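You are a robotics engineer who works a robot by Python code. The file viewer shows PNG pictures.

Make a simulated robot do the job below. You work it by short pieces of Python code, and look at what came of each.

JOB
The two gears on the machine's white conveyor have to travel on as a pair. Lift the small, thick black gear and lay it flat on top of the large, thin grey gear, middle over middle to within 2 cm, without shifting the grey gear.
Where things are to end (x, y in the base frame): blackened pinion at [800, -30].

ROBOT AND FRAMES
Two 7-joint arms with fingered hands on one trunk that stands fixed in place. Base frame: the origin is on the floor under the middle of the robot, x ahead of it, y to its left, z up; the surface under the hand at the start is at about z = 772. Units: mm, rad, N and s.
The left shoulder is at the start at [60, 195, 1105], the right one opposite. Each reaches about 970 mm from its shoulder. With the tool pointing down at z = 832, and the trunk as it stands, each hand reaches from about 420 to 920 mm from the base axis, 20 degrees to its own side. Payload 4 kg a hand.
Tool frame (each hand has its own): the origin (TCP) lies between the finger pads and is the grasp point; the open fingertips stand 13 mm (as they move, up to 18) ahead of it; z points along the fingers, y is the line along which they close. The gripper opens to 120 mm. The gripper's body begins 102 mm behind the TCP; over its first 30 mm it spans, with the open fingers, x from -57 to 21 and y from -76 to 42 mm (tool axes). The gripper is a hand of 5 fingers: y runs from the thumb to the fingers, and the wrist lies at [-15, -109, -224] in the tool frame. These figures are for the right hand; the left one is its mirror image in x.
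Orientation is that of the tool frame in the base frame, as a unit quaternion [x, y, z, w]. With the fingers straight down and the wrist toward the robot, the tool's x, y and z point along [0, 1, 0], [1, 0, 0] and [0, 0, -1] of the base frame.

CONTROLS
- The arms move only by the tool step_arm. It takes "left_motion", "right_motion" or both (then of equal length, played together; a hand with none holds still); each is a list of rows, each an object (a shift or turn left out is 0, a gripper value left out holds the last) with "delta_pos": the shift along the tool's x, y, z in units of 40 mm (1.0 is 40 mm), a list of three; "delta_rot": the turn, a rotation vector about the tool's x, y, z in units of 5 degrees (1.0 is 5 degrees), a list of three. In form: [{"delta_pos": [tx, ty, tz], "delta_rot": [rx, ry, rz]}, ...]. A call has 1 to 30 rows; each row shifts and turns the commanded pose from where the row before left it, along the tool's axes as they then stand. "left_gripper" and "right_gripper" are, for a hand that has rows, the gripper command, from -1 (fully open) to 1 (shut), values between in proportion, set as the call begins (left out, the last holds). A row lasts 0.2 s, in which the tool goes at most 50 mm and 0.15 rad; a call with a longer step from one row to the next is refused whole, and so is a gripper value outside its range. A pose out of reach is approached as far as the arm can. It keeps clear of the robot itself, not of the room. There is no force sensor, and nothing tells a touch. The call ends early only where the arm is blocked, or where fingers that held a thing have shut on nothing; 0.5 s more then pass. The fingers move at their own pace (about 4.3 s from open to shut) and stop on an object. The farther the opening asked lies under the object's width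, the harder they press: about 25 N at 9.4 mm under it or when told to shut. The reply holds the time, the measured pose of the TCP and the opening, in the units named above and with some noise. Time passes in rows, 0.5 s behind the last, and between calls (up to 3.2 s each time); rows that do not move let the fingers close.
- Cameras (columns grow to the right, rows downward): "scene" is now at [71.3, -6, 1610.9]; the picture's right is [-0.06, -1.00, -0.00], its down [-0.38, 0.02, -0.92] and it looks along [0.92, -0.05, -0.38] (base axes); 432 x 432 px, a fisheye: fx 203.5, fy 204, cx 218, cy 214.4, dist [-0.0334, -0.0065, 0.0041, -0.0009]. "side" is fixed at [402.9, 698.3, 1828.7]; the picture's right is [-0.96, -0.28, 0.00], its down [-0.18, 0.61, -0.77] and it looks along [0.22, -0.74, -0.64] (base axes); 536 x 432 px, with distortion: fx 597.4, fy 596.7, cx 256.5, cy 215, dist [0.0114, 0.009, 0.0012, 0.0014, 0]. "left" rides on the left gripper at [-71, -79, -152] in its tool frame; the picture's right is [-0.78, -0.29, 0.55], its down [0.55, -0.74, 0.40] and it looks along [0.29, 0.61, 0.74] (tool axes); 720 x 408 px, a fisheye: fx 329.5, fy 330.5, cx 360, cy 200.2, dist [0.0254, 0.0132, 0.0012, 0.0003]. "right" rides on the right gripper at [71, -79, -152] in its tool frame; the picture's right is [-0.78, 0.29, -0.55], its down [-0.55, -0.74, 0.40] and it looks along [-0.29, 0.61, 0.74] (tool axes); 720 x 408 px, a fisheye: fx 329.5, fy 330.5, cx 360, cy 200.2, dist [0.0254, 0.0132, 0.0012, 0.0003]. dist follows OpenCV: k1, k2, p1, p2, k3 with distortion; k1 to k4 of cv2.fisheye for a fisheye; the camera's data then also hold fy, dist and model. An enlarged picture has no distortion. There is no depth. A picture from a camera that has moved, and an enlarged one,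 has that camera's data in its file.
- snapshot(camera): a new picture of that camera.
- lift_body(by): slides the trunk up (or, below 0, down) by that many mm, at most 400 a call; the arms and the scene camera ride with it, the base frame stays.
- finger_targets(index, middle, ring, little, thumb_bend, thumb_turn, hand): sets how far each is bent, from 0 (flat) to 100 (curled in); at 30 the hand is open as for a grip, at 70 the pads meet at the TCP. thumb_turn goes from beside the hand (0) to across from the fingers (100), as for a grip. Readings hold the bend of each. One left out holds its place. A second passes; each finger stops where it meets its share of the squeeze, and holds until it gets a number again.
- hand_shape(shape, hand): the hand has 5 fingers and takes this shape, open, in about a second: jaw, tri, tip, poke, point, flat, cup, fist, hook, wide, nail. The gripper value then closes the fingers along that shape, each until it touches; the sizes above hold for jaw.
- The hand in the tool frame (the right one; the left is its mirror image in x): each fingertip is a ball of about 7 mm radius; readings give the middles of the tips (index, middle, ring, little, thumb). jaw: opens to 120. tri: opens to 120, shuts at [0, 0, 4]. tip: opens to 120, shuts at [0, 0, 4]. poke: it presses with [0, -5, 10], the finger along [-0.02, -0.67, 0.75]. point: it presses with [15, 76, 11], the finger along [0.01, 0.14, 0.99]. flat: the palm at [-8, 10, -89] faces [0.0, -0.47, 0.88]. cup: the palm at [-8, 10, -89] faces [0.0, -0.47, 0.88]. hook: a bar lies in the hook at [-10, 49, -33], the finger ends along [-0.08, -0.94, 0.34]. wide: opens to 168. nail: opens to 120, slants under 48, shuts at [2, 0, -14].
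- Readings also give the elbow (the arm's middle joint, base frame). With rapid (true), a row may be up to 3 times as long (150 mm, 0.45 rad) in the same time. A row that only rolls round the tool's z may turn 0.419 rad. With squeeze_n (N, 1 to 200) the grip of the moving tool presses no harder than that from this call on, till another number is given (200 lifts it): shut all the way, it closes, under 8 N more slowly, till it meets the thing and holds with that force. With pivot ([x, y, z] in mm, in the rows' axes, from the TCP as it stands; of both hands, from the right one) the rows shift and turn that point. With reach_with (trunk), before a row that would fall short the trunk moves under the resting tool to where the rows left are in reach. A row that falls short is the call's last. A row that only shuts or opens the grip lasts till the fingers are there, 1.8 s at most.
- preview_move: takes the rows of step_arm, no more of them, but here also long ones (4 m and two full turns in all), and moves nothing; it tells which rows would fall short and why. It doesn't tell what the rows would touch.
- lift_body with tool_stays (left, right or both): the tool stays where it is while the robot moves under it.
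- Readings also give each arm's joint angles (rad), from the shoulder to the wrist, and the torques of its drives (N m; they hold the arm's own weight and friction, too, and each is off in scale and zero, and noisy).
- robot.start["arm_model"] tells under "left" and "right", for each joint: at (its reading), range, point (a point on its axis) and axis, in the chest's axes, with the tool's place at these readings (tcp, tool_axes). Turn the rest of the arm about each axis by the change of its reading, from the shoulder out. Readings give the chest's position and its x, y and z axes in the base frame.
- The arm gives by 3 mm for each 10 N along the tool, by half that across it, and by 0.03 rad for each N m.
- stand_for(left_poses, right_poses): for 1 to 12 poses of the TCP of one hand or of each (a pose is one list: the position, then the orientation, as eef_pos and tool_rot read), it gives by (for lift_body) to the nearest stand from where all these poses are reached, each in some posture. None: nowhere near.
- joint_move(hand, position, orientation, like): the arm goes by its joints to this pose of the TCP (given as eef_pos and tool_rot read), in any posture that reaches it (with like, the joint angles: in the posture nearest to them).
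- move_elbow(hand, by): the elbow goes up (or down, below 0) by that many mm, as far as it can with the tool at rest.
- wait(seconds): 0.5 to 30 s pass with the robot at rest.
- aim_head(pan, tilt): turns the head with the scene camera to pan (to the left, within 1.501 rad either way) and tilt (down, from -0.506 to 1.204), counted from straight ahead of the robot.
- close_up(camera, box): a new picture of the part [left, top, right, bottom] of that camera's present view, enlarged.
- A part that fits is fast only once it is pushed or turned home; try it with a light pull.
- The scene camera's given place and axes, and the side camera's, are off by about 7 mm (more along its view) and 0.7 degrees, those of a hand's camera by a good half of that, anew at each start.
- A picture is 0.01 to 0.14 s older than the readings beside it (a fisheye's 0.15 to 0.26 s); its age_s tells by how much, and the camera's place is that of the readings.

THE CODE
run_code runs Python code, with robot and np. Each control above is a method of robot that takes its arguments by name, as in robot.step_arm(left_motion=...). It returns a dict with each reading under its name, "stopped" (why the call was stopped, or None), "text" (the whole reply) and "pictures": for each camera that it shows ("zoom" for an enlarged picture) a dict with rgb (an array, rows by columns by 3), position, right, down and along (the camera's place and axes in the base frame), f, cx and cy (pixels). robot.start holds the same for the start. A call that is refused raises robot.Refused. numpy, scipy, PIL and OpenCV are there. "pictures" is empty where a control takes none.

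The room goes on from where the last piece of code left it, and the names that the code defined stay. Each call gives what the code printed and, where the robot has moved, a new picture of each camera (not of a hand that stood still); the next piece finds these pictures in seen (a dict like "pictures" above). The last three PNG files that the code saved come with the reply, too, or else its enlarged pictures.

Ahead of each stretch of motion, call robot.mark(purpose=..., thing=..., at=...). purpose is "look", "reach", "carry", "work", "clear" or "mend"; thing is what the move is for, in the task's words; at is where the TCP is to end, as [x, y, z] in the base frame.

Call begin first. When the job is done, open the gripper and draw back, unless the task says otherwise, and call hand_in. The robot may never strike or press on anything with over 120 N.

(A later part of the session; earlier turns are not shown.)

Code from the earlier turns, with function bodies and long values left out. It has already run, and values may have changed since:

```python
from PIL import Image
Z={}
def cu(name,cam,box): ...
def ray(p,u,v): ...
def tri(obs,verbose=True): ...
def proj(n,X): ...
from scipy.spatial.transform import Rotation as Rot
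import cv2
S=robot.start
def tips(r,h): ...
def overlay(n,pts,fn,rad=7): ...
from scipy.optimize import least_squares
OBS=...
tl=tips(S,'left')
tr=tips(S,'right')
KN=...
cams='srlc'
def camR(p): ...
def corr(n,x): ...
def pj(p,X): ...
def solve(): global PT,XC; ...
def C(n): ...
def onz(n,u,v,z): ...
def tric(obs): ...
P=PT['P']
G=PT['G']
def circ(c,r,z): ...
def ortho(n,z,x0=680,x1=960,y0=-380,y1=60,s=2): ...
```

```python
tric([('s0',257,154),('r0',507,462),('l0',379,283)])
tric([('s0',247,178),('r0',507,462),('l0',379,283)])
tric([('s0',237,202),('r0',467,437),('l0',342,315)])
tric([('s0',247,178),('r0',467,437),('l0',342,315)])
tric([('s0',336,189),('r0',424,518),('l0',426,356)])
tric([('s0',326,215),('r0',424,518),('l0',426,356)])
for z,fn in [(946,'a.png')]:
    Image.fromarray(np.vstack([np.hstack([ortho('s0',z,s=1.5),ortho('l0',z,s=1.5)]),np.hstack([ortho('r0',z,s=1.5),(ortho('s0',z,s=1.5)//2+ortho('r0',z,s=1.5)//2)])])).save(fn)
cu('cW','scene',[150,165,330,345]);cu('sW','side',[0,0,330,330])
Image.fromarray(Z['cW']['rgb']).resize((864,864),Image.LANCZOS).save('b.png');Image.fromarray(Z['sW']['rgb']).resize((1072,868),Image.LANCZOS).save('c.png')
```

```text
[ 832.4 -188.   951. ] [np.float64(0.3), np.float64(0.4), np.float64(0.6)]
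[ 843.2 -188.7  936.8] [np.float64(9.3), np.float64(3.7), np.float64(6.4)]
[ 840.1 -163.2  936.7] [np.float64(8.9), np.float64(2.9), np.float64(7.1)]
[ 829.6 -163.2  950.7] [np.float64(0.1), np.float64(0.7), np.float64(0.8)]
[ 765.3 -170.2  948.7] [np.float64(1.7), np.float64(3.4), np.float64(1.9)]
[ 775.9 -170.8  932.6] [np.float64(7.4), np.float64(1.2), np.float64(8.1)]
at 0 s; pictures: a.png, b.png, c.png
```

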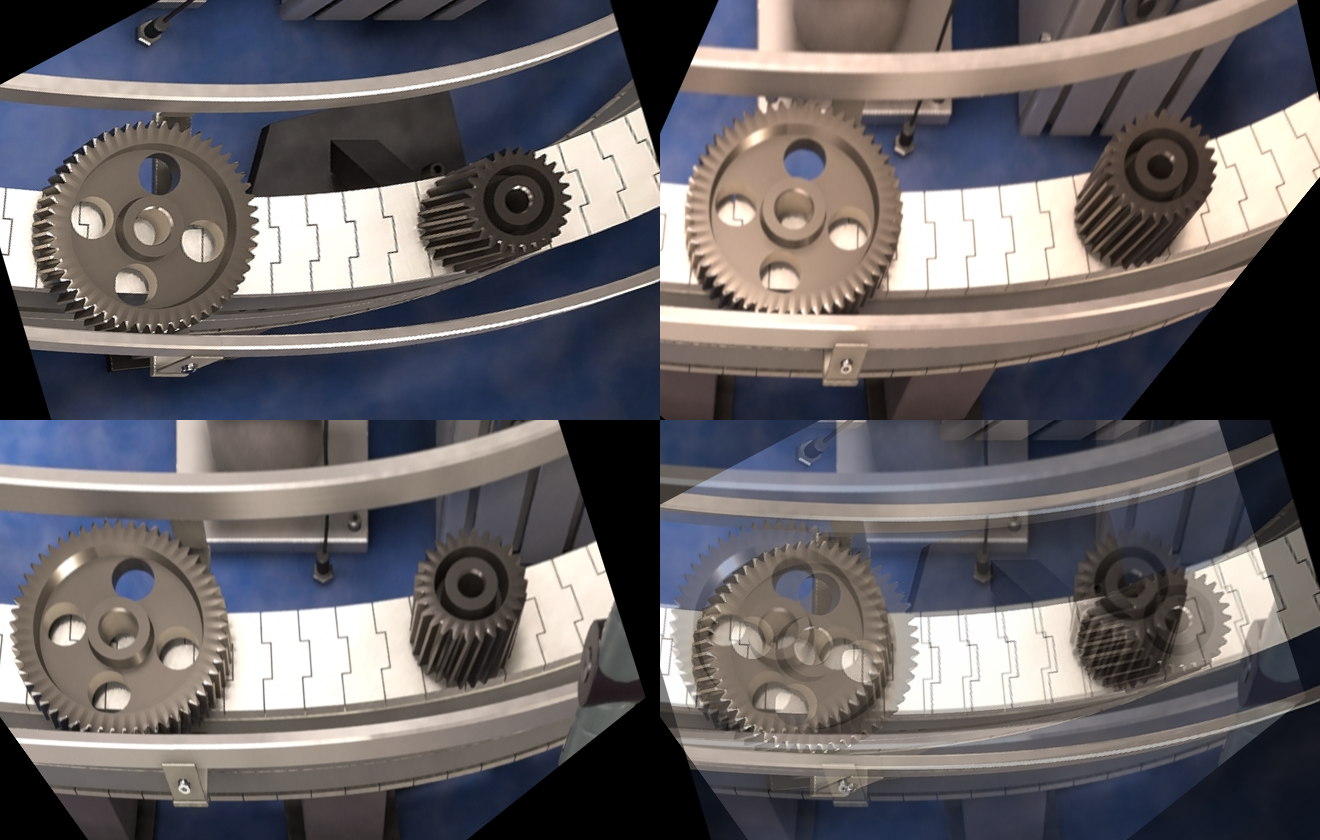

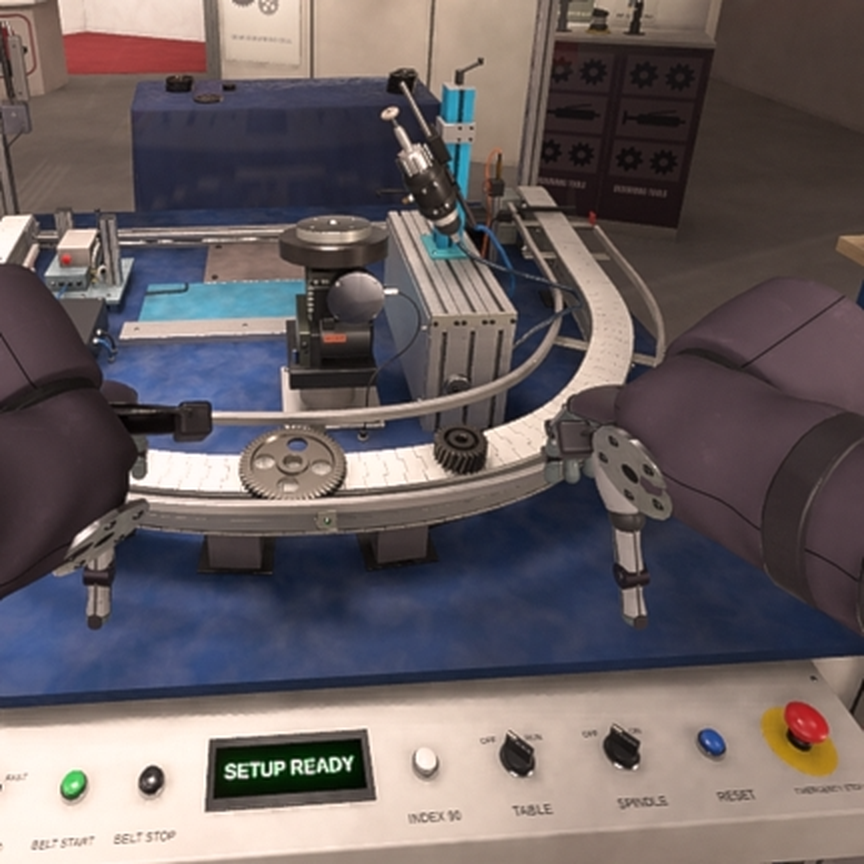

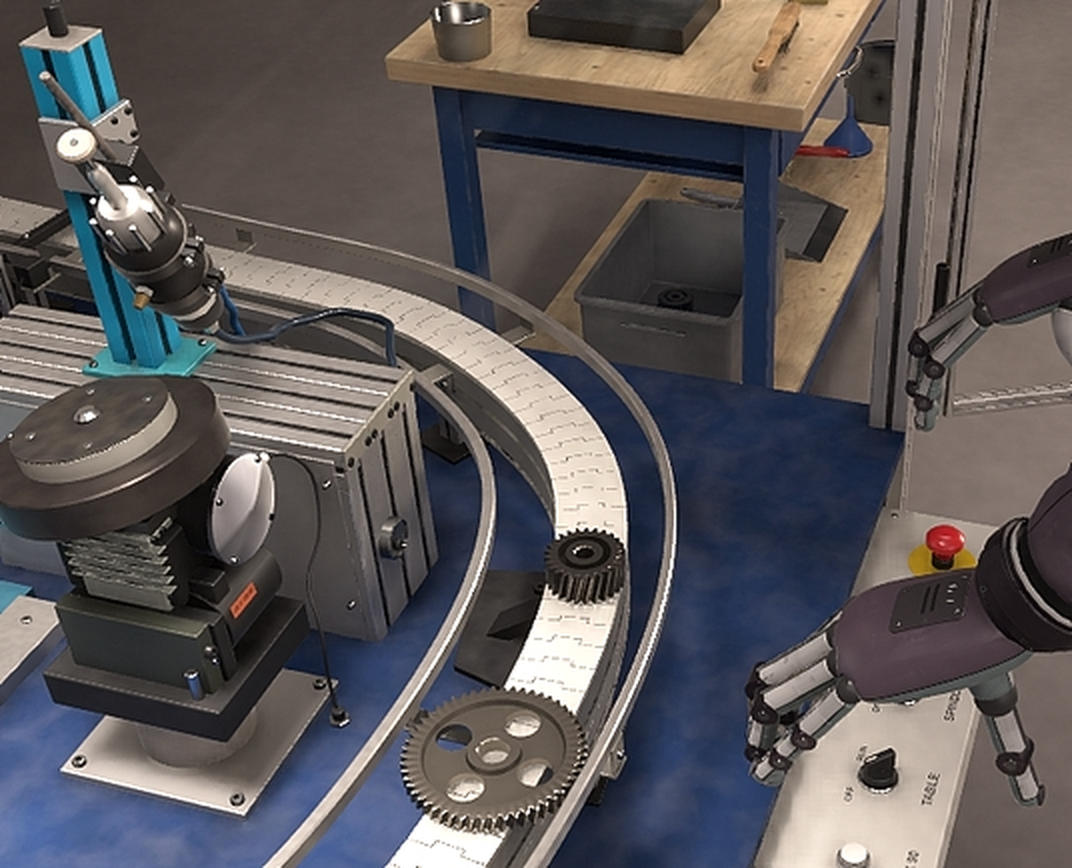

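```python
R0=np.array([[0,1,0],[1,0,0],[0,0,-1.]]).T
def Ryaw(a): return Rot.from_euler('z',a,degrees=True).as_matrix()@R0
def rows_from(p,R,poses):
    rows=[];p=np.array(p,float)
    for q,Q in poses:
        rows.append({'delta_pos':list(map(float,R.T@(q-p)/40)),'delta_rot':list(map(float,np.degrees(Rot.from_matrix(R.T@Q).as_rotvec())/5))});p,R=q,Q
    return rows
def bez(ctrl,n,Ra,Rb):
    from math import comb
    ctrl=np.array(ctrl,float);k=len(ctrl)-1;t=np.linspace(0,1,400)
    B=sum(comb(k,i)*(t**i*(1-t)**(k-i))[:,None]*ctrl[i] for i in range(k+1))
    s=np.r_[0,np.cumsum(np.linalg.norm(np.diff(B,axis=0),axis=1))]
    u=(1-np.cos(np.pi*np.arange(1,n+1)/n))/2
    rv=Rot.from_matrix(Ra.T@Rb).as_rotvec()
    return [(np.array([np.interp(a*s[-1],s,B[:,j]) for j in range(3)]),Ra@Rot.from_rotvec(rv*a).as_matrix()) for a in u]
Rg=Ryaw(-15)
grasp=np.array([P[0],P[1],976.])+2*Rg[:,0]
pre=grasp+[0,0,50]
p0=np.array(S['right_eef_pos']);Rs=Rot.from_quat(S['right_tool_rot']).as_matrix()
path1=bez([p0,p0+[200,0,-20],pre+[0,0,80],pre],15,Rs,Rg)
Rp=Ryaw(0)
place=np.array([G[0],G[1],990.])+2*Rp[:,0]
rows=rows_from(p0,Rs,path1+[(grasp,Rg),(pre,Rg),(place+[0,0,40],Rp),(place,Rp),(place+[-60,-30,130],Rp)])
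print([round(40*np.linalg.norm(r['delta_pos'])) for r in rows])
print(robot.preview_move(right_motion=rows)['text'])
```

```text
[4, 13, 21, 28, 34, 39, 41, 42, 41, 39, 34, 28, 21, 13, 4, 50, 50, 221, 40, 146]
every row is in reach
right fingertips at the last pose, as now bent (base frame): [[807.0, -47.0, 1115.0], [807.0, -64.0, 1115.0], [808.0, -81.0, 1120.0], [809.0, -96.0, 1138.0], [673.0, -53.0, 1118.0]]
at 0 s; pictures: scene, side
```

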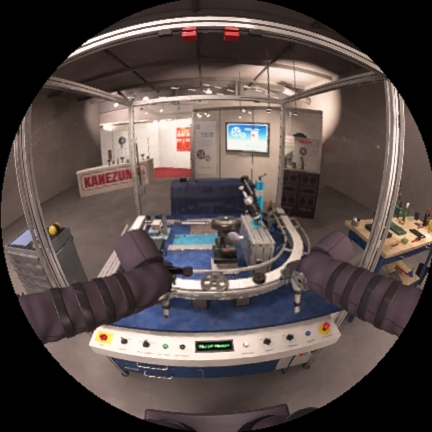

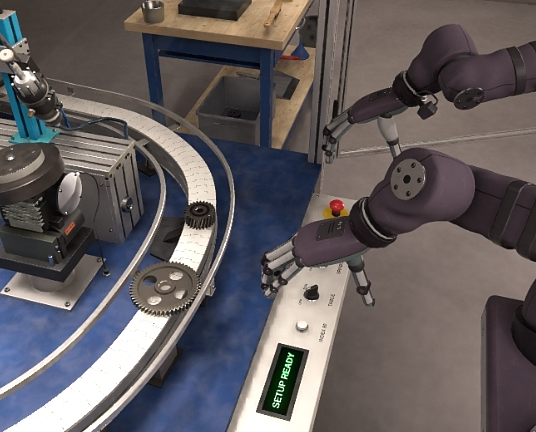

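```python
robot.mark(purpose='reach',thing='small thick black gear',at=[float(v) for v in grasp])
r=robot.hand_shape(shape='tri',hand='right');print(r['right_fingertips'],r['right_eef_pos'])
r=robot.step_arm(right_motion=rows_from(p0,Rs,path1),right_gripper=-0.5)
print(r['text']);print(tips(r,'right').round(1));r1=r
cu('rP1','right',[240,150,470,380]);cu('sP1','side',[145,130,265,250]);cu('lP1','left',[490,0,600,70])
```

```text
[[8.9, 67.2, 5.2], [-8.8, 67.0, 5.8], [-23.7, -11.4, -58.7], [-38.0, -12.0, -67.9], [-0.3, -67.2, 1.1]] [463.7, -242.7, 1182.4]
time: 5.2
left_eef_pos: [474.4, 115.9, 1195.0]
left_tool_rot: [0.707, 0.707, -0.001, 0.0]
left_grip_width: 119.9
left_shape: jaw
left_bend: [30.0, 30.0, 30.0, 30.0, 30.0, 97.0]
left_fingertips: [[-5.9, 66.5, 4.5], [10.9, 66.7, 4.9], [28.5, 68.0, -0.5], [43.4, 68.8, -19.3], [0.3, -68.0, 1.8]]
left_joint angles: [-0.386, -0.134, 0.227, 2.161, -0.792, 0.874, 0.951]
left_joint torques: [-0.79, -6.73, 3.48, -9.76, -1.53, -0.39, -0.06]
left_elbow: [46.9, 309.5, 1438.9]
right_eef_pos: [811.4, -245.8, 1026.6]
right_tool_rot: [0.792, 0.611, 0.0, -0.001]
right_grip_width: 88.9
right_shape: tri
right_bend: [40.0, 40.0, 95.0, 96.0, 41.0, 99.0]
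right_fingertips: [[8.8, 52.2, 5.3], [-8.5, 52.2, 5.3], [-23.5, -10.0, -64.9], [-36.6, -11.7, -73.2], [-0.2, -52.8, 3.8]]
right_joint angles: [0.021, 0.801, 0.187, 1.211, -1.025, 0.726, 0.867]
right_joint torques: [-8.01, -23.24, 3.28, -10.72, -1.61, -1.09, 0.05]
right_elbow: [339.5, -268.4, 1311.2]
right joints allow a turn about the tool's z of: [0.873, -1.047]
trunk travel left (down, up): [-527.0, 63.0]
chest position: [2.1, 1.2, 1104.6]
chest axes: [[1.0, 0.0, -0.0019], [0.0, 1.0, 0.0001], [0.0019, -0.0001, 1.0]]
head pan, tilt: [-0.058, 0.389]
[[ 864.1 -250.5 1021.2]
 [ 859.7 -267.3 1021.2]
 [ 795.8 -266.1 1091.5]
 [ 790.9 -278.3 1099.8]
 [ 760.3 -232.6 1022.9]]
at 5 s; pictures: scene, right, side, 027_zoom.png, 028_zoom.png, 029_zoom.png
```

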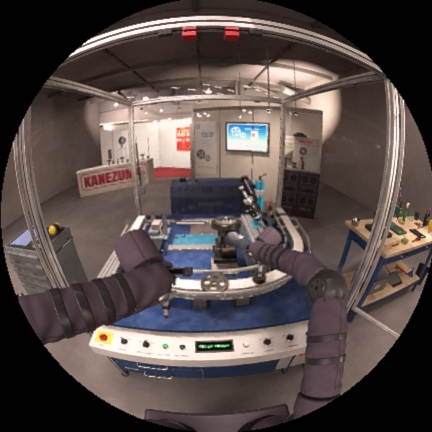

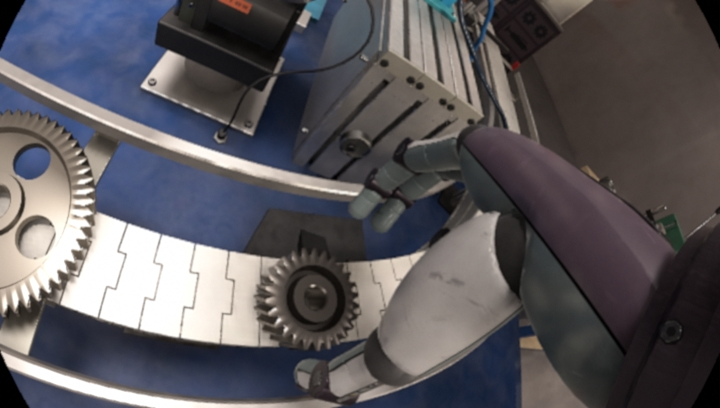

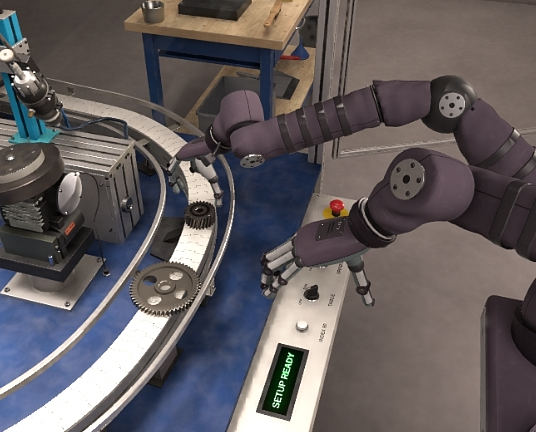

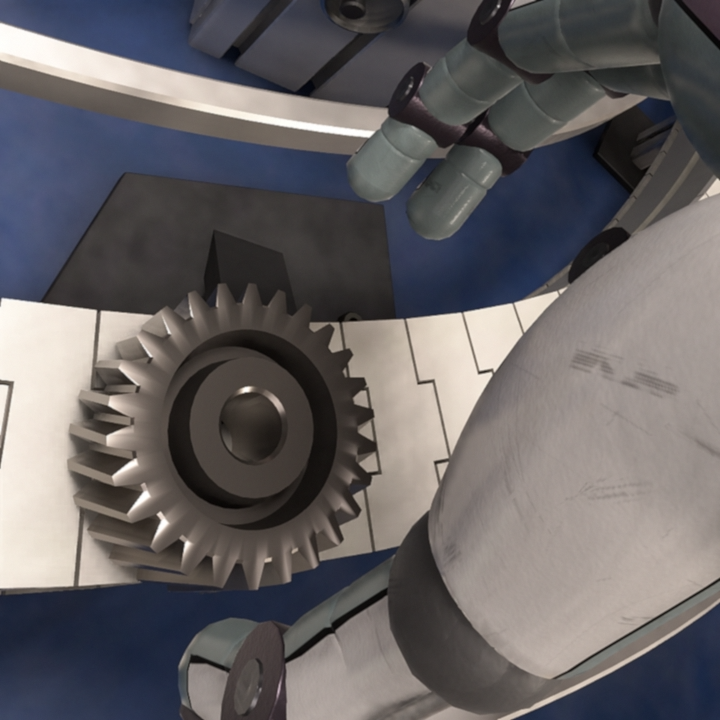

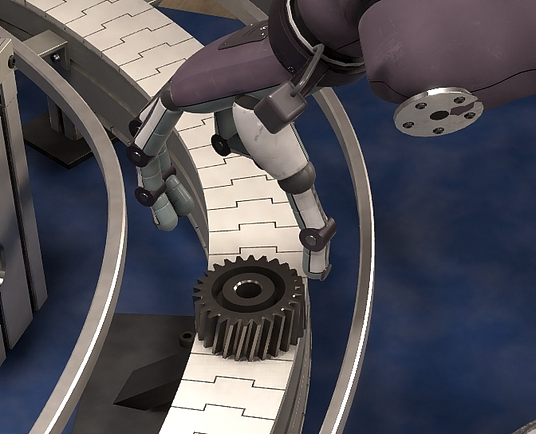

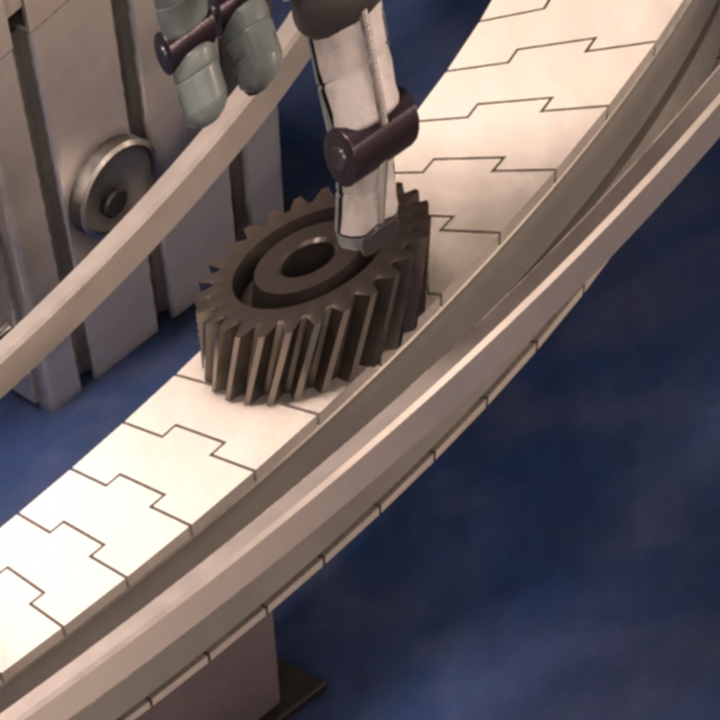

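```python
print(onz('rP1',253.5,425,P[2]))
t1=tips(r1,'right')
OBS['P']+= [('rP1',253.5,425),('lP1',308,257),('sP1',248.5,289.5)]
OBS['e1']=[('s0',257,154),('r0',507,462),('l0',379,283),('rP1',1,298),('lP1',125,423)]
OBS['e2']=[('l0',416,250),('rP1',98,310),('lP1',177,375),('rP',234,230)]
KN+=[('rP1',375,175,t1[0]),('rP1',435,212,t1[1]),('rP1',222,665,t1[4]),('sP1',166,219,t1[0]),('sP1',316,268,t1[4]),('lP1',203,102,t1[0]),('lP1',258,69,t1[1]),('lP1',364,224,t1[4])]
solve()
P=PT['P'];G=PT['G']
for u,v in [(253,283),(253,587),(108,440),(374,413)]:
    X=onz('rP1',u,v,P[2]);print('pin r',np.linalg.norm(X-P).round(1))
```

```text
[ 809.1509719  -248.39706043  980.15667609]
m2 c0 1.4
kn rF 0.5
kn rF 0.9
kn rF 1.4
kn rF 0.8
kn rH 1.6
kn lF 1.4
kn lF 1.3
kn lF 1.1
kn lF 0.9
kn lT 0.7
kn sLH 1.4
kn sLH 0.7
kn sRH 1.0
kn cD 0.9
kn rP1 2.1
kn rP1 1.5
kn rP1 2.2
kn sP1 1.9
kn sP1 1.9
kn lP1 0.5
kn lP1 0.3
kn lP1 1.8
s [ 2.3  6.4 -3. ] [-0.25  0.05 -0.01]
r [ 1.5 -5.   3.2] [ 0.15 -0.   -0.56]
l [ 4.1  1.6 -7.4] [ 0.24  0.29 -0.14]
c [ -4.3  -3.6 -10.9] [-0.    0.02  0.26]
P [ 809.8 -247.5  981.8] [0.8 0.8 1.2]
G [801.2 -27.  965. ] [1.1 0.7 1.4]
B [712.5 -64.2 949.5] [1.1 0.7 1.4]
h1 [837.  -34.7 960.9] [1.2 0.7 1.4]
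h2 [792.9 -63.3 961.1] [1.1 0.7 1.3]
h3 [764.7 -19.2 960.7] [1.1 0.7 1.3]
h4 [808.4   9.2 960.9] [1.2 0.7 1.4]
dTL [574.1  68.7 777.6] [1.2 1.1 2.3]
dBL [525.   68.5 777.2] [1.2 1.1 2.3]
dTR [574.4 -89.7 778.8] [1.2 1.2 2.5]
dBR [525.  -90.2 777.7] [1.1 1.2 2.5]
wb [ 545.2 -155.9  783.9] [1.1 1.3 2.6]
gb [545.  213.1 785.4] [1.8 2.1 4.6]
m1 [1053.1 -109.7 1025.2] [4.6 1.1 2.7]
m2 [1053.  -167.9 1025.1] [4.6 1.2 2.7]
m3 [1054.2 -109.4 1083.8] [4.7 1.1 2.3]
e1 [ 832.4 -189.   952. ] [0.9 0.8 1.4]
e2 [ 836.1 -212.8  951.9] [1.  0.8 1.5]
pin r 34.3
pin r 34.6
pin r 34.5
pin r 34.7
at 5 s; pictures: none, as the robot has not moved
```

```python
grasp=np.array([809.6,-247.7,969.5])
robot.mark(purpose='reach',thing='small thick black gear',at=[float(v) for v in grasp])
r=robot.step_arm(right_motion=rows_from(pre,Rg,bez([pre,grasp+[0,0,25],grasp],6,Rg,Rg)))
print(r['stopped'],r['right_eef_pos'],r['right_joint torques'])
if r['stopped'] is None and np.linalg.norm(np.array(r['right_eef_pos'])-grasp)<3:
    r=robot.step_arm(right_motion=[{}],right_gripper=1)
print('\n'.join(l for l in r['text'].split('\n') if not l.startswith('left')));r2=r
cu('rP2','right',[280,170,490,380]);cu('sP2','side',[155,160,255,250]);cu('lP2','left',[490,0,600,70])
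```

```text
None [808.5, -247.0, 968.4] [-8.17, -23.22, 2.76, -10.72, -1.58, -1.07, 0.1]
time: 8.7
right_eef_pos: [808.5, -247.4, 968.5]
right_tool_rot: [0.792, 0.611, -0.003, -0.002]
right_grip_width: 63.5
right_shape: tri
right_bend: [48.0, 48.0, 99.0, 100.0, 50.0, 100.0]
right_fingertips: [[9.3, 40.2, 5.1], [-9.0, 40.4, 5.0], [-23.3, -9.4, -72.7], [-36.4, -8.0, -80.8], [-0.6, -38.2, 3.9]]
right_joint angles: [0.019, 0.838, 0.101, 1.295, -1.08, 0.599, 0.969]
right_joint torques: [-7.97, -22.74, 3.21, -10.25, -1.36, -0.95, 0.15]
right_elbow: [345.7, -267.6, 1299.3]
right joints allow a turn about the tool's z of: [1.047, -1.222]
trunk travel left (down, up): [-527.0, 63.0]
chest position: [2.3, 1.1, 1104.6]
chest axes: [[1.0, 0.0, -0.0021], [0.0, 1.0, 0.0002], [0.0021, -0.0002, 1.0]]
head pan, tilt: [-0.058, 0.389]
at 9 s; pictures: scene, right, side, 033_zoom.png, 034_zoom.png, 035_zoom.png
```

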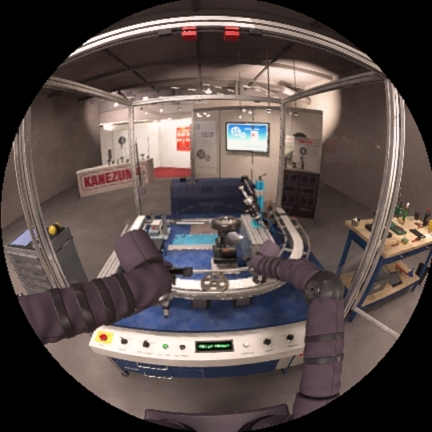

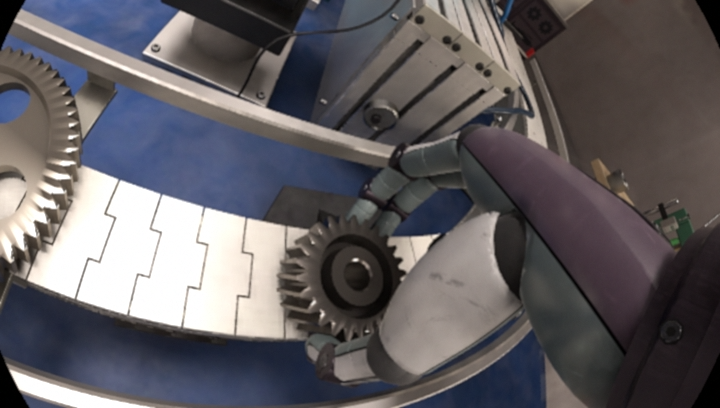

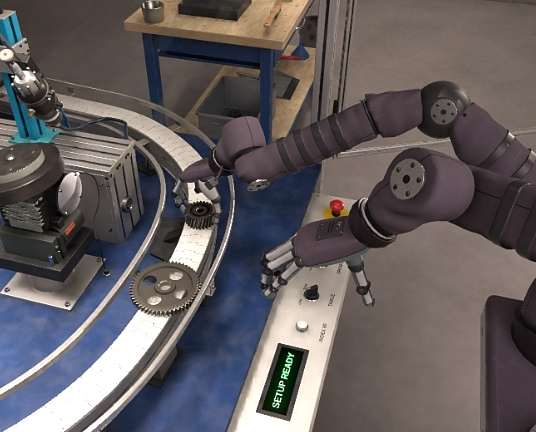

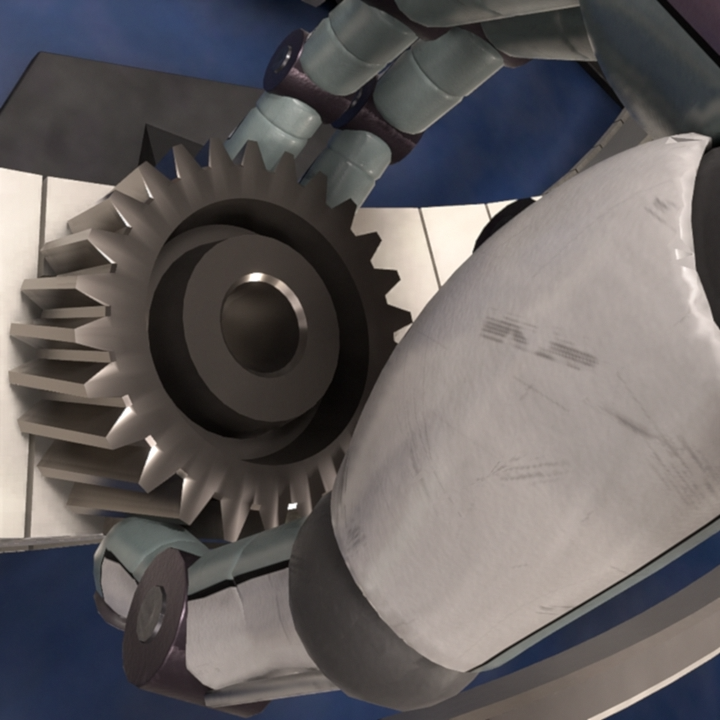

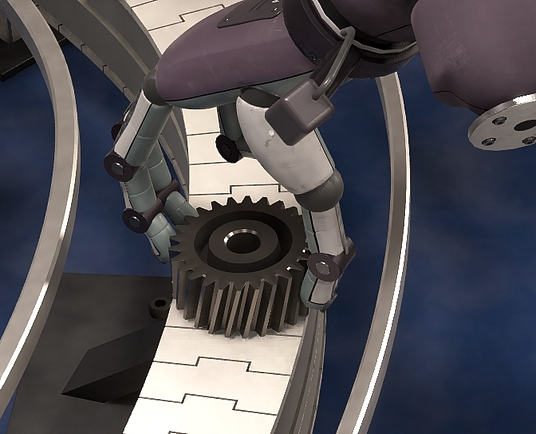

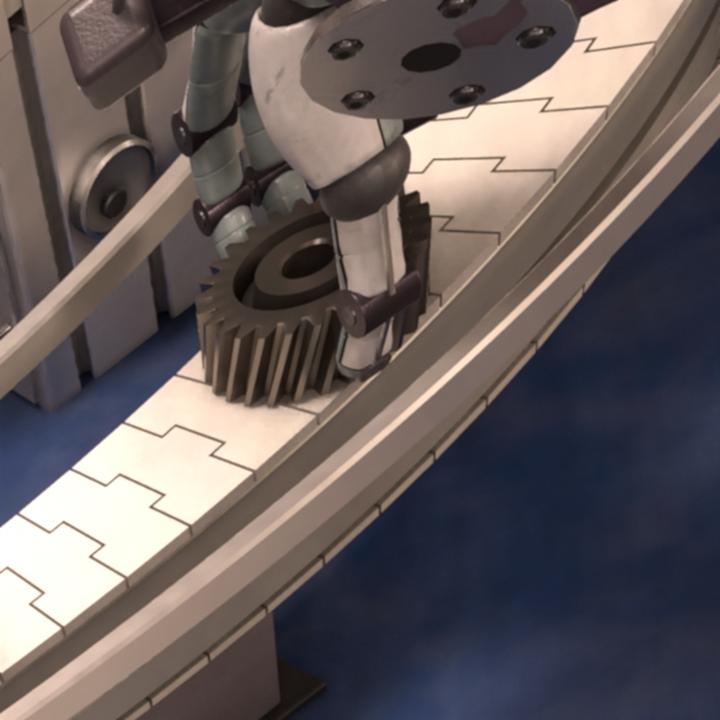

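```python
print('before',tric([('rP2',263.5,324.5),('sP2',241,243),('lP2',309,258)]))
place=np.array([G[0],G[1],grasp[2]+13.5])
robot.mark(purpose='carry',thing='small thick black gear',at=[float(v) for v in place])
up=grasp+[0,15,48]
r=robot.step_arm(right_motion=rows_from(grasp,Rg,bez([grasp,grasp+[0,0,38],up],6,Rg,Rg)))
print('\n'.join(l for l in r['text'].split('\n') if not l.startswith('left')));r3=r
cu('rP3','right',[280,170,490,380]);cu('sP3','side',[150,145,250,235]);cu('cP3','scene',[235,245,295,295])
```

```text
[ 810.3 -247.1  980.5] [np.float64(1.2), np.float64(0.1), np.float64(1.2)]
before [ 810.29706418 -247.13930983  980.54177774]
time: 10.4
right_eef_pos: [809.8, -230.8, 1018.1]
right_tool_rot: [0.792, 0.611, -0.002, -0.001]
right_grip_width: 61.9
right_shape: tri
right_bend: [48.0, 48.0, 100.0, 100.0, 51.0, 100.0]
right_fingertips: [[9.3, 40.2, 5.1], [-9.0, 40.4, 5.0], [-23.8, -6.0, -77.5], [-37.3, -7.3, -83.1], [-0.6, -38.2, 3.9]]
right_joint angles: [-0.012, 0.805, 0.148, 1.239, -1.026, 0.703, 0.908]
right_joint torques: [-9.33, -26.61, 4.09, -14.57, -2.3, -1.59, 0.07]
right_elbow: [341.4, -262.5, 1312.1]
right joints allow a turn about the tool's z of: [0.873, -1.047]
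trunk travel left (down, up): [-527.0, 63.0]
chest position: [2.6, 1.1, 1104.6]
chest axes: [[1.0, 0.0, -0.0024], [0.0, 1.0, 0.0002], [0.0024, -0.0002, 1.0]]
head pan, tilt: [-0.058, 0.389]
at 10 s; pictures: scene, right, side, 038_zoom.png, 039_zoom.png, 040_zoom.png
```

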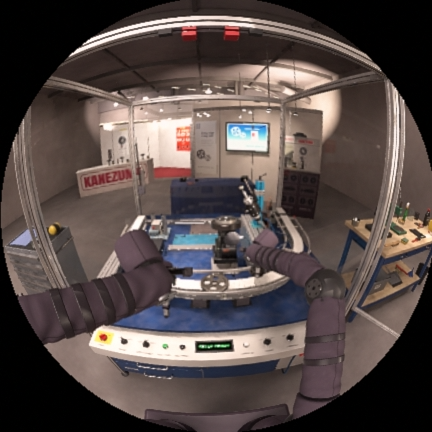

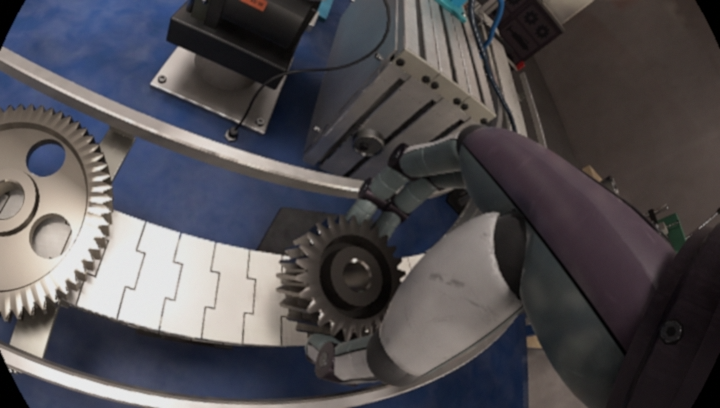

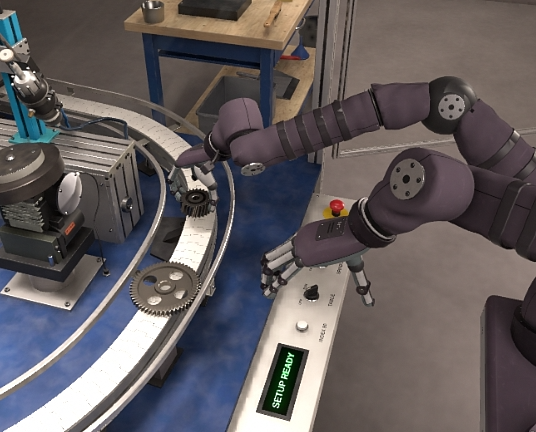

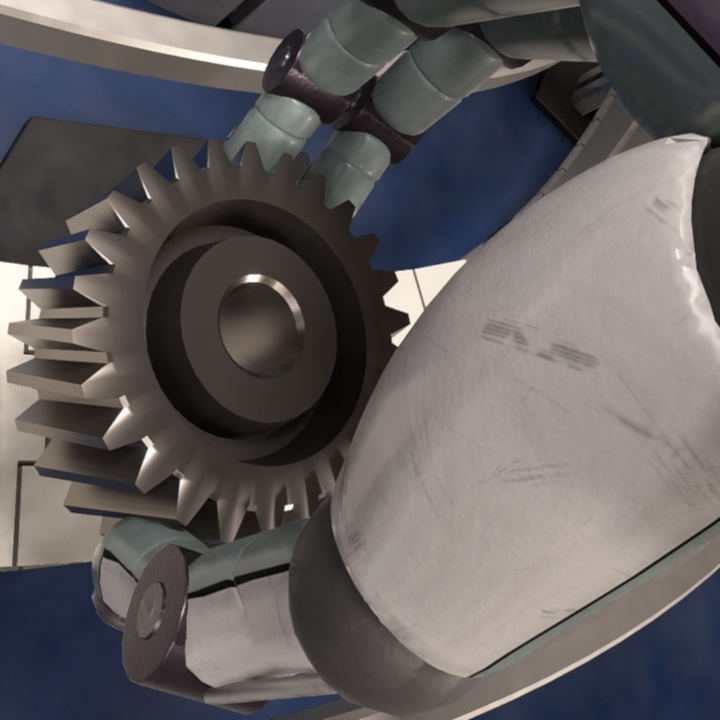

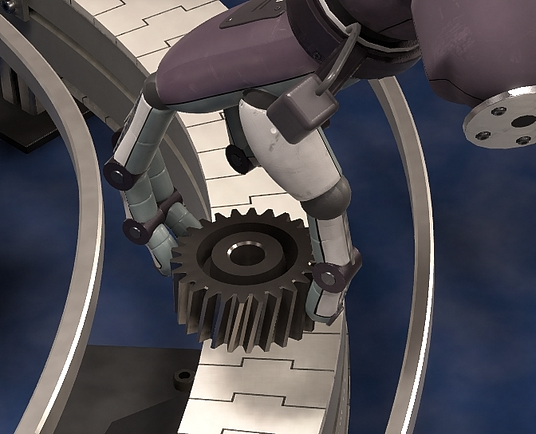

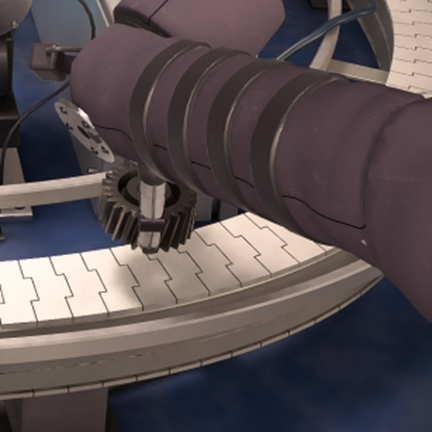

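```python
place=np.array([G[0]-1,G[1],982.])
robot.mark(purpose='carry',thing='small thick black gear',at=[float(v) for v in place])
above=place+[0,0,16]
r=robot.step_arm(right_motion=rows_from(up,Rg,bez([up,up+[0,70,20],above+[0,-15,45],above],13,Rg,Rp)))
print('\n'.join(l for l in r['text'].split('\n') if not l.startswith('left')));r4=r
cu('rP4','right',[280,170,490,380]);cu('sP4','side',[122,240,208,324]);cu('lP4','left',[402,30,507,135])
```

```text
time: 13.6
right_eef_pos: [800.7, -26.7, 998.4]
right_tool_rot: [0.707, 0.707, 0.0, 0.001]
right_grip_width: 61.6
right_shape: tri
right_bend: [48.0, 48.0, 100.0, 100.0, 51.0, 100.0]
right_fingertips: [[9.3, 40.2, 5.1], [-9.0, 40.4, 5.0], [-23.8, -6.0, -77.5], [-37.3, -7.3, -83.1], [-0.6, -38.2, 3.9]]
right_joint angles: [-0.216, 0.942, 0.22, 1.223, -1.119, 0.71, 0.967]
right_joint torques: [-8.82, -26.72, 3.95, -14.11, -2.46, -1.73, 0.11]
right_elbow: [360.2, -186.4, 1297.9]
right joints allow a turn about the tool's z of: [0.873, -1.047]
trunk travel left (down, up): [-527.0, 63.0]
chest position: [1.3, 1.6, 1104.2]
chest axes: [[1.0, 0.0, -0.0024], [0.0, 1.0, -0.0004], [0.0024, 0.0004, 1.0]]
head pan, tilt: [-0.058, 0.389]
at 14 s; pictures: scene, right, side, 043_zoom.png, 044_zoom.png, 045_zoom.png
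```

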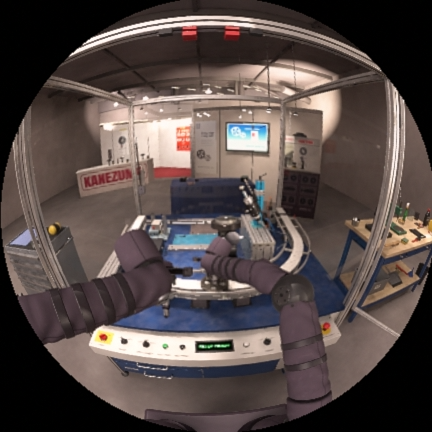

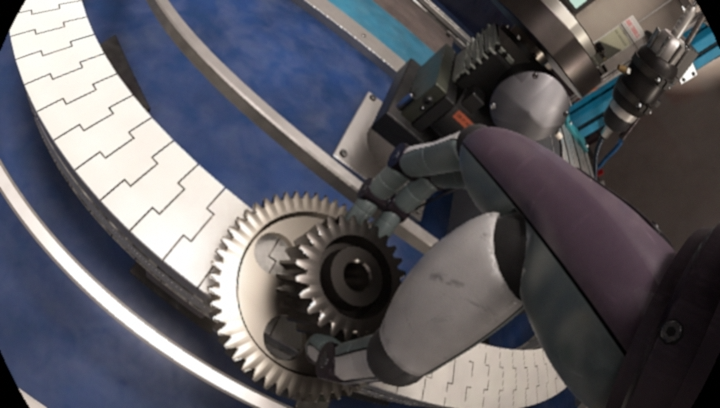

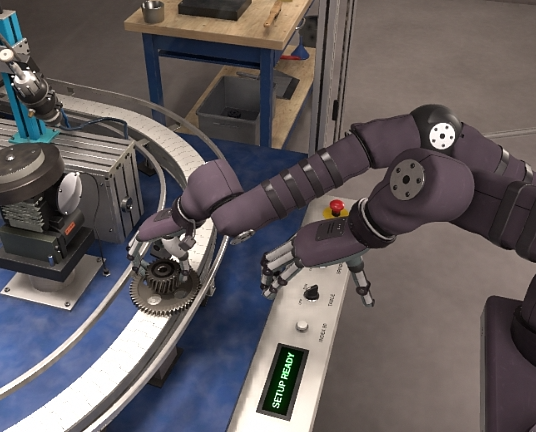

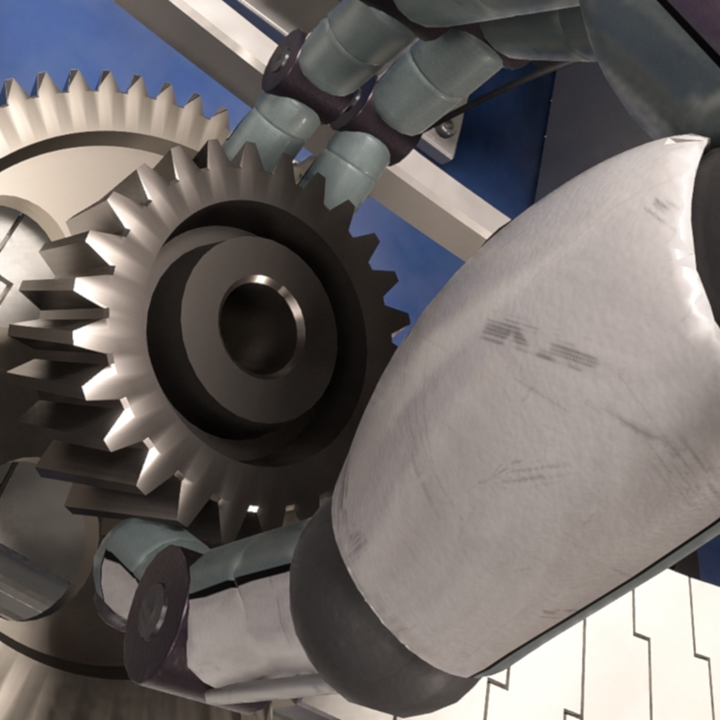

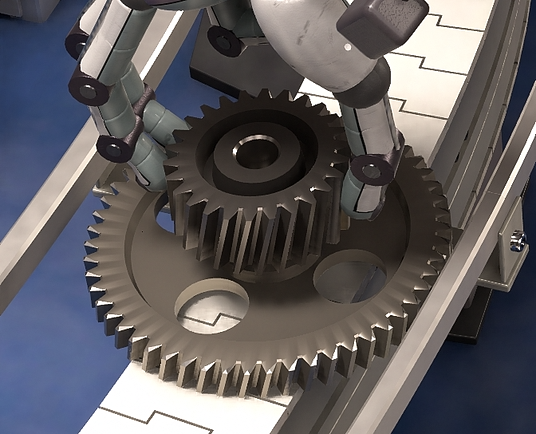

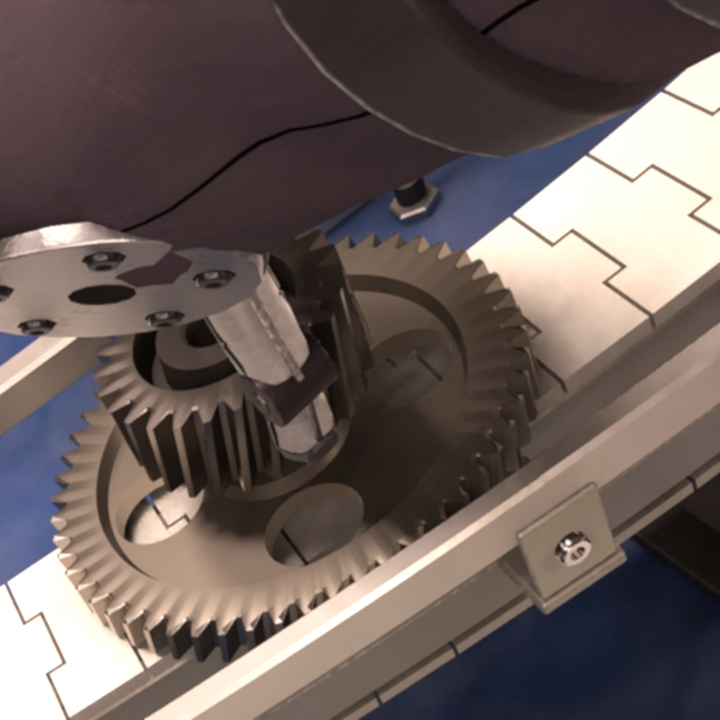

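```python
Pn=tric([('rP4',262,326),('sP4',256,153)]);print(Pn-G)
print(tric([('rP2',263.5,324.5),('sP2',241,243)]))
cu('rG4','right',[200,185,420,405])
def ov(n,curves,fn):
    im=Z[n]['rgb'].copy()
    for c in curves:
        for u,v in pj(C(n),c): cv2.circle(im,(int(round(u)),int(round(v))),1,(0,255,0),-1)
    Image.fromarray(im).save(fn)
cv=[circ(G,69,G[2]),circ(Pn,34.5,Pn[2]),circ(Pn,34.5,Pn[2]-30)]
ov('rG4',cv,'a.png');ov('sP4',cv+[circ(G,69,G[2]-13.5)],'b.png');ov('lP4',cv,'c.png')
```

```text
[ 798.3  -22.7 1013.3] [np.float64(0.3), np.float64(0.3)]
[-2.85989281  4.29689409 48.21970816]
[ 809.2 -244.3  983. ] [np.float64(0.2), np.float64(0.2)]
[ 809.22690721 -244.31275886  983.01209058]
at 14 s; pictures: a.png, b.png, c.png
```

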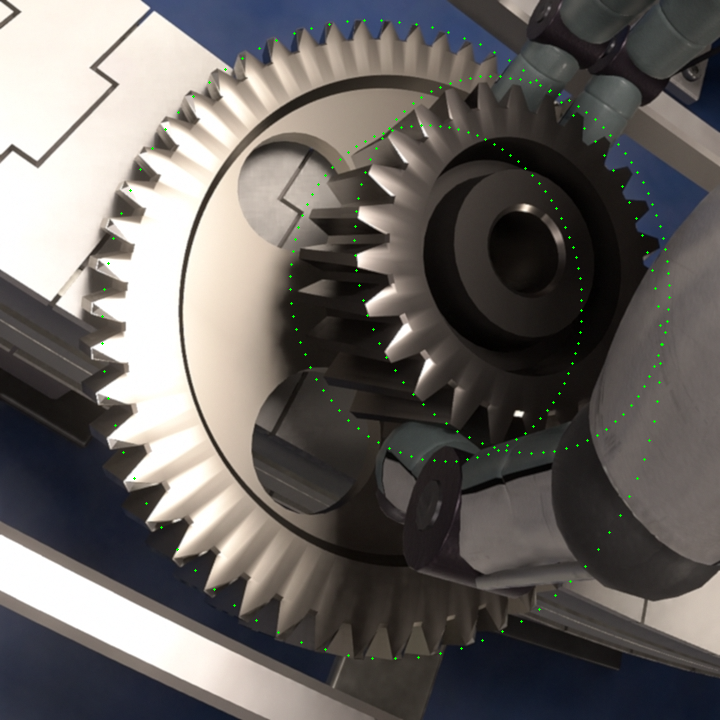

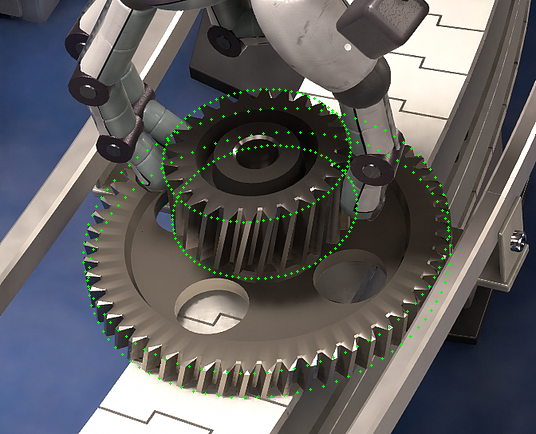

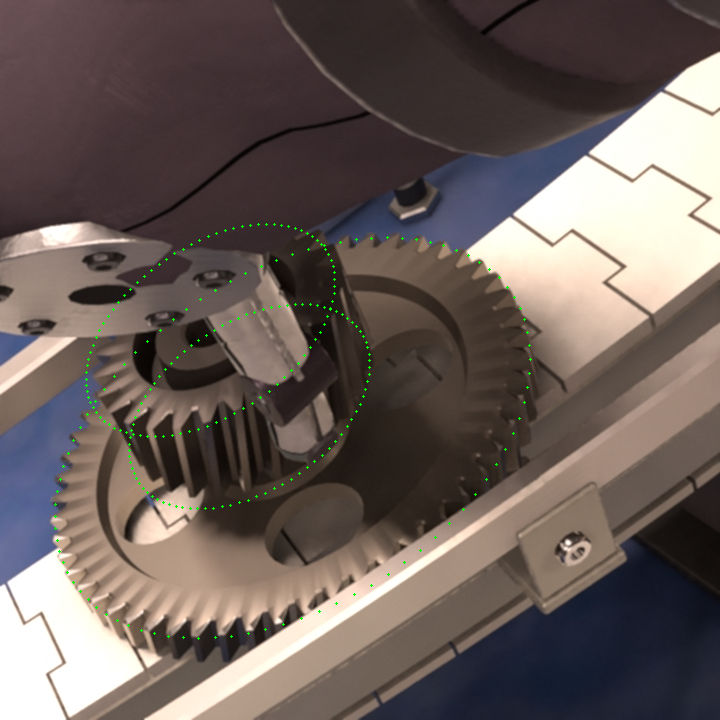

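```python
place=np.array([above[0]+0.3,above[1]-1,980.5])
robot.mark(purpose='carry',thing='small thick black gear',at=[float(v) for v in place])
r=robot.step_arm(right_motion=rows_from(above,Rp,bez([above,place+[0,0,8],place],6,Rp,Rp)))
print('\n'.join(l for l in r['text'].split('\n') if not l.startswith('left')));r5=r
cu('rP5','right',[280,170,490,380]);cu('sP5','side',[122,240,208,324]);cu('lP5','left',[402,30,507,135])
```

```text
time: 14.9
right_eef_pos: [800.0, -27.5, 983.7]
right_tool_rot: [0.707, 0.707, 0.0, 0.001]
right_grip_width: 61.5
right_shape: tri
right_bend: [48.0, 49.0, 100.0, 100.0, 51.0, 100.0]
right_fingertips: [[9.3, 40.2, 5.1], [-9.2, 39.4, 4.4], [-23.8, -6.0, -77.5], [-37.8, -7.5, -83.0], [-0.6, -38.2, 3.9]]
right_joint angles: [-0.216, 0.956, 0.195, 1.239, -1.134, 0.677, 0.995]
right_joint torques: [-7.95, -23.59, 3.78, -11.55, -1.64, -1.33, 0.05]
right_elbow: [360.6, -185.9, 1292.8]
right joints allow a turn about the tool's z of: [0.873, -1.047]
trunk travel left (down, up): [-527.0, 63.0]
chest position: [0.8, 1.6, 1104.3]
chest axes: [[1.0, -0.0001, -0.002], [0.0, 1.0, -0.0003], [0.002, 0.0003, 1.0]]
head pan, tilt: [-0.058, 0.389]
at 15 s; pictures: scene, right, side, 049_zoom.png, 050_zoom.png, 051_zoom.png
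```

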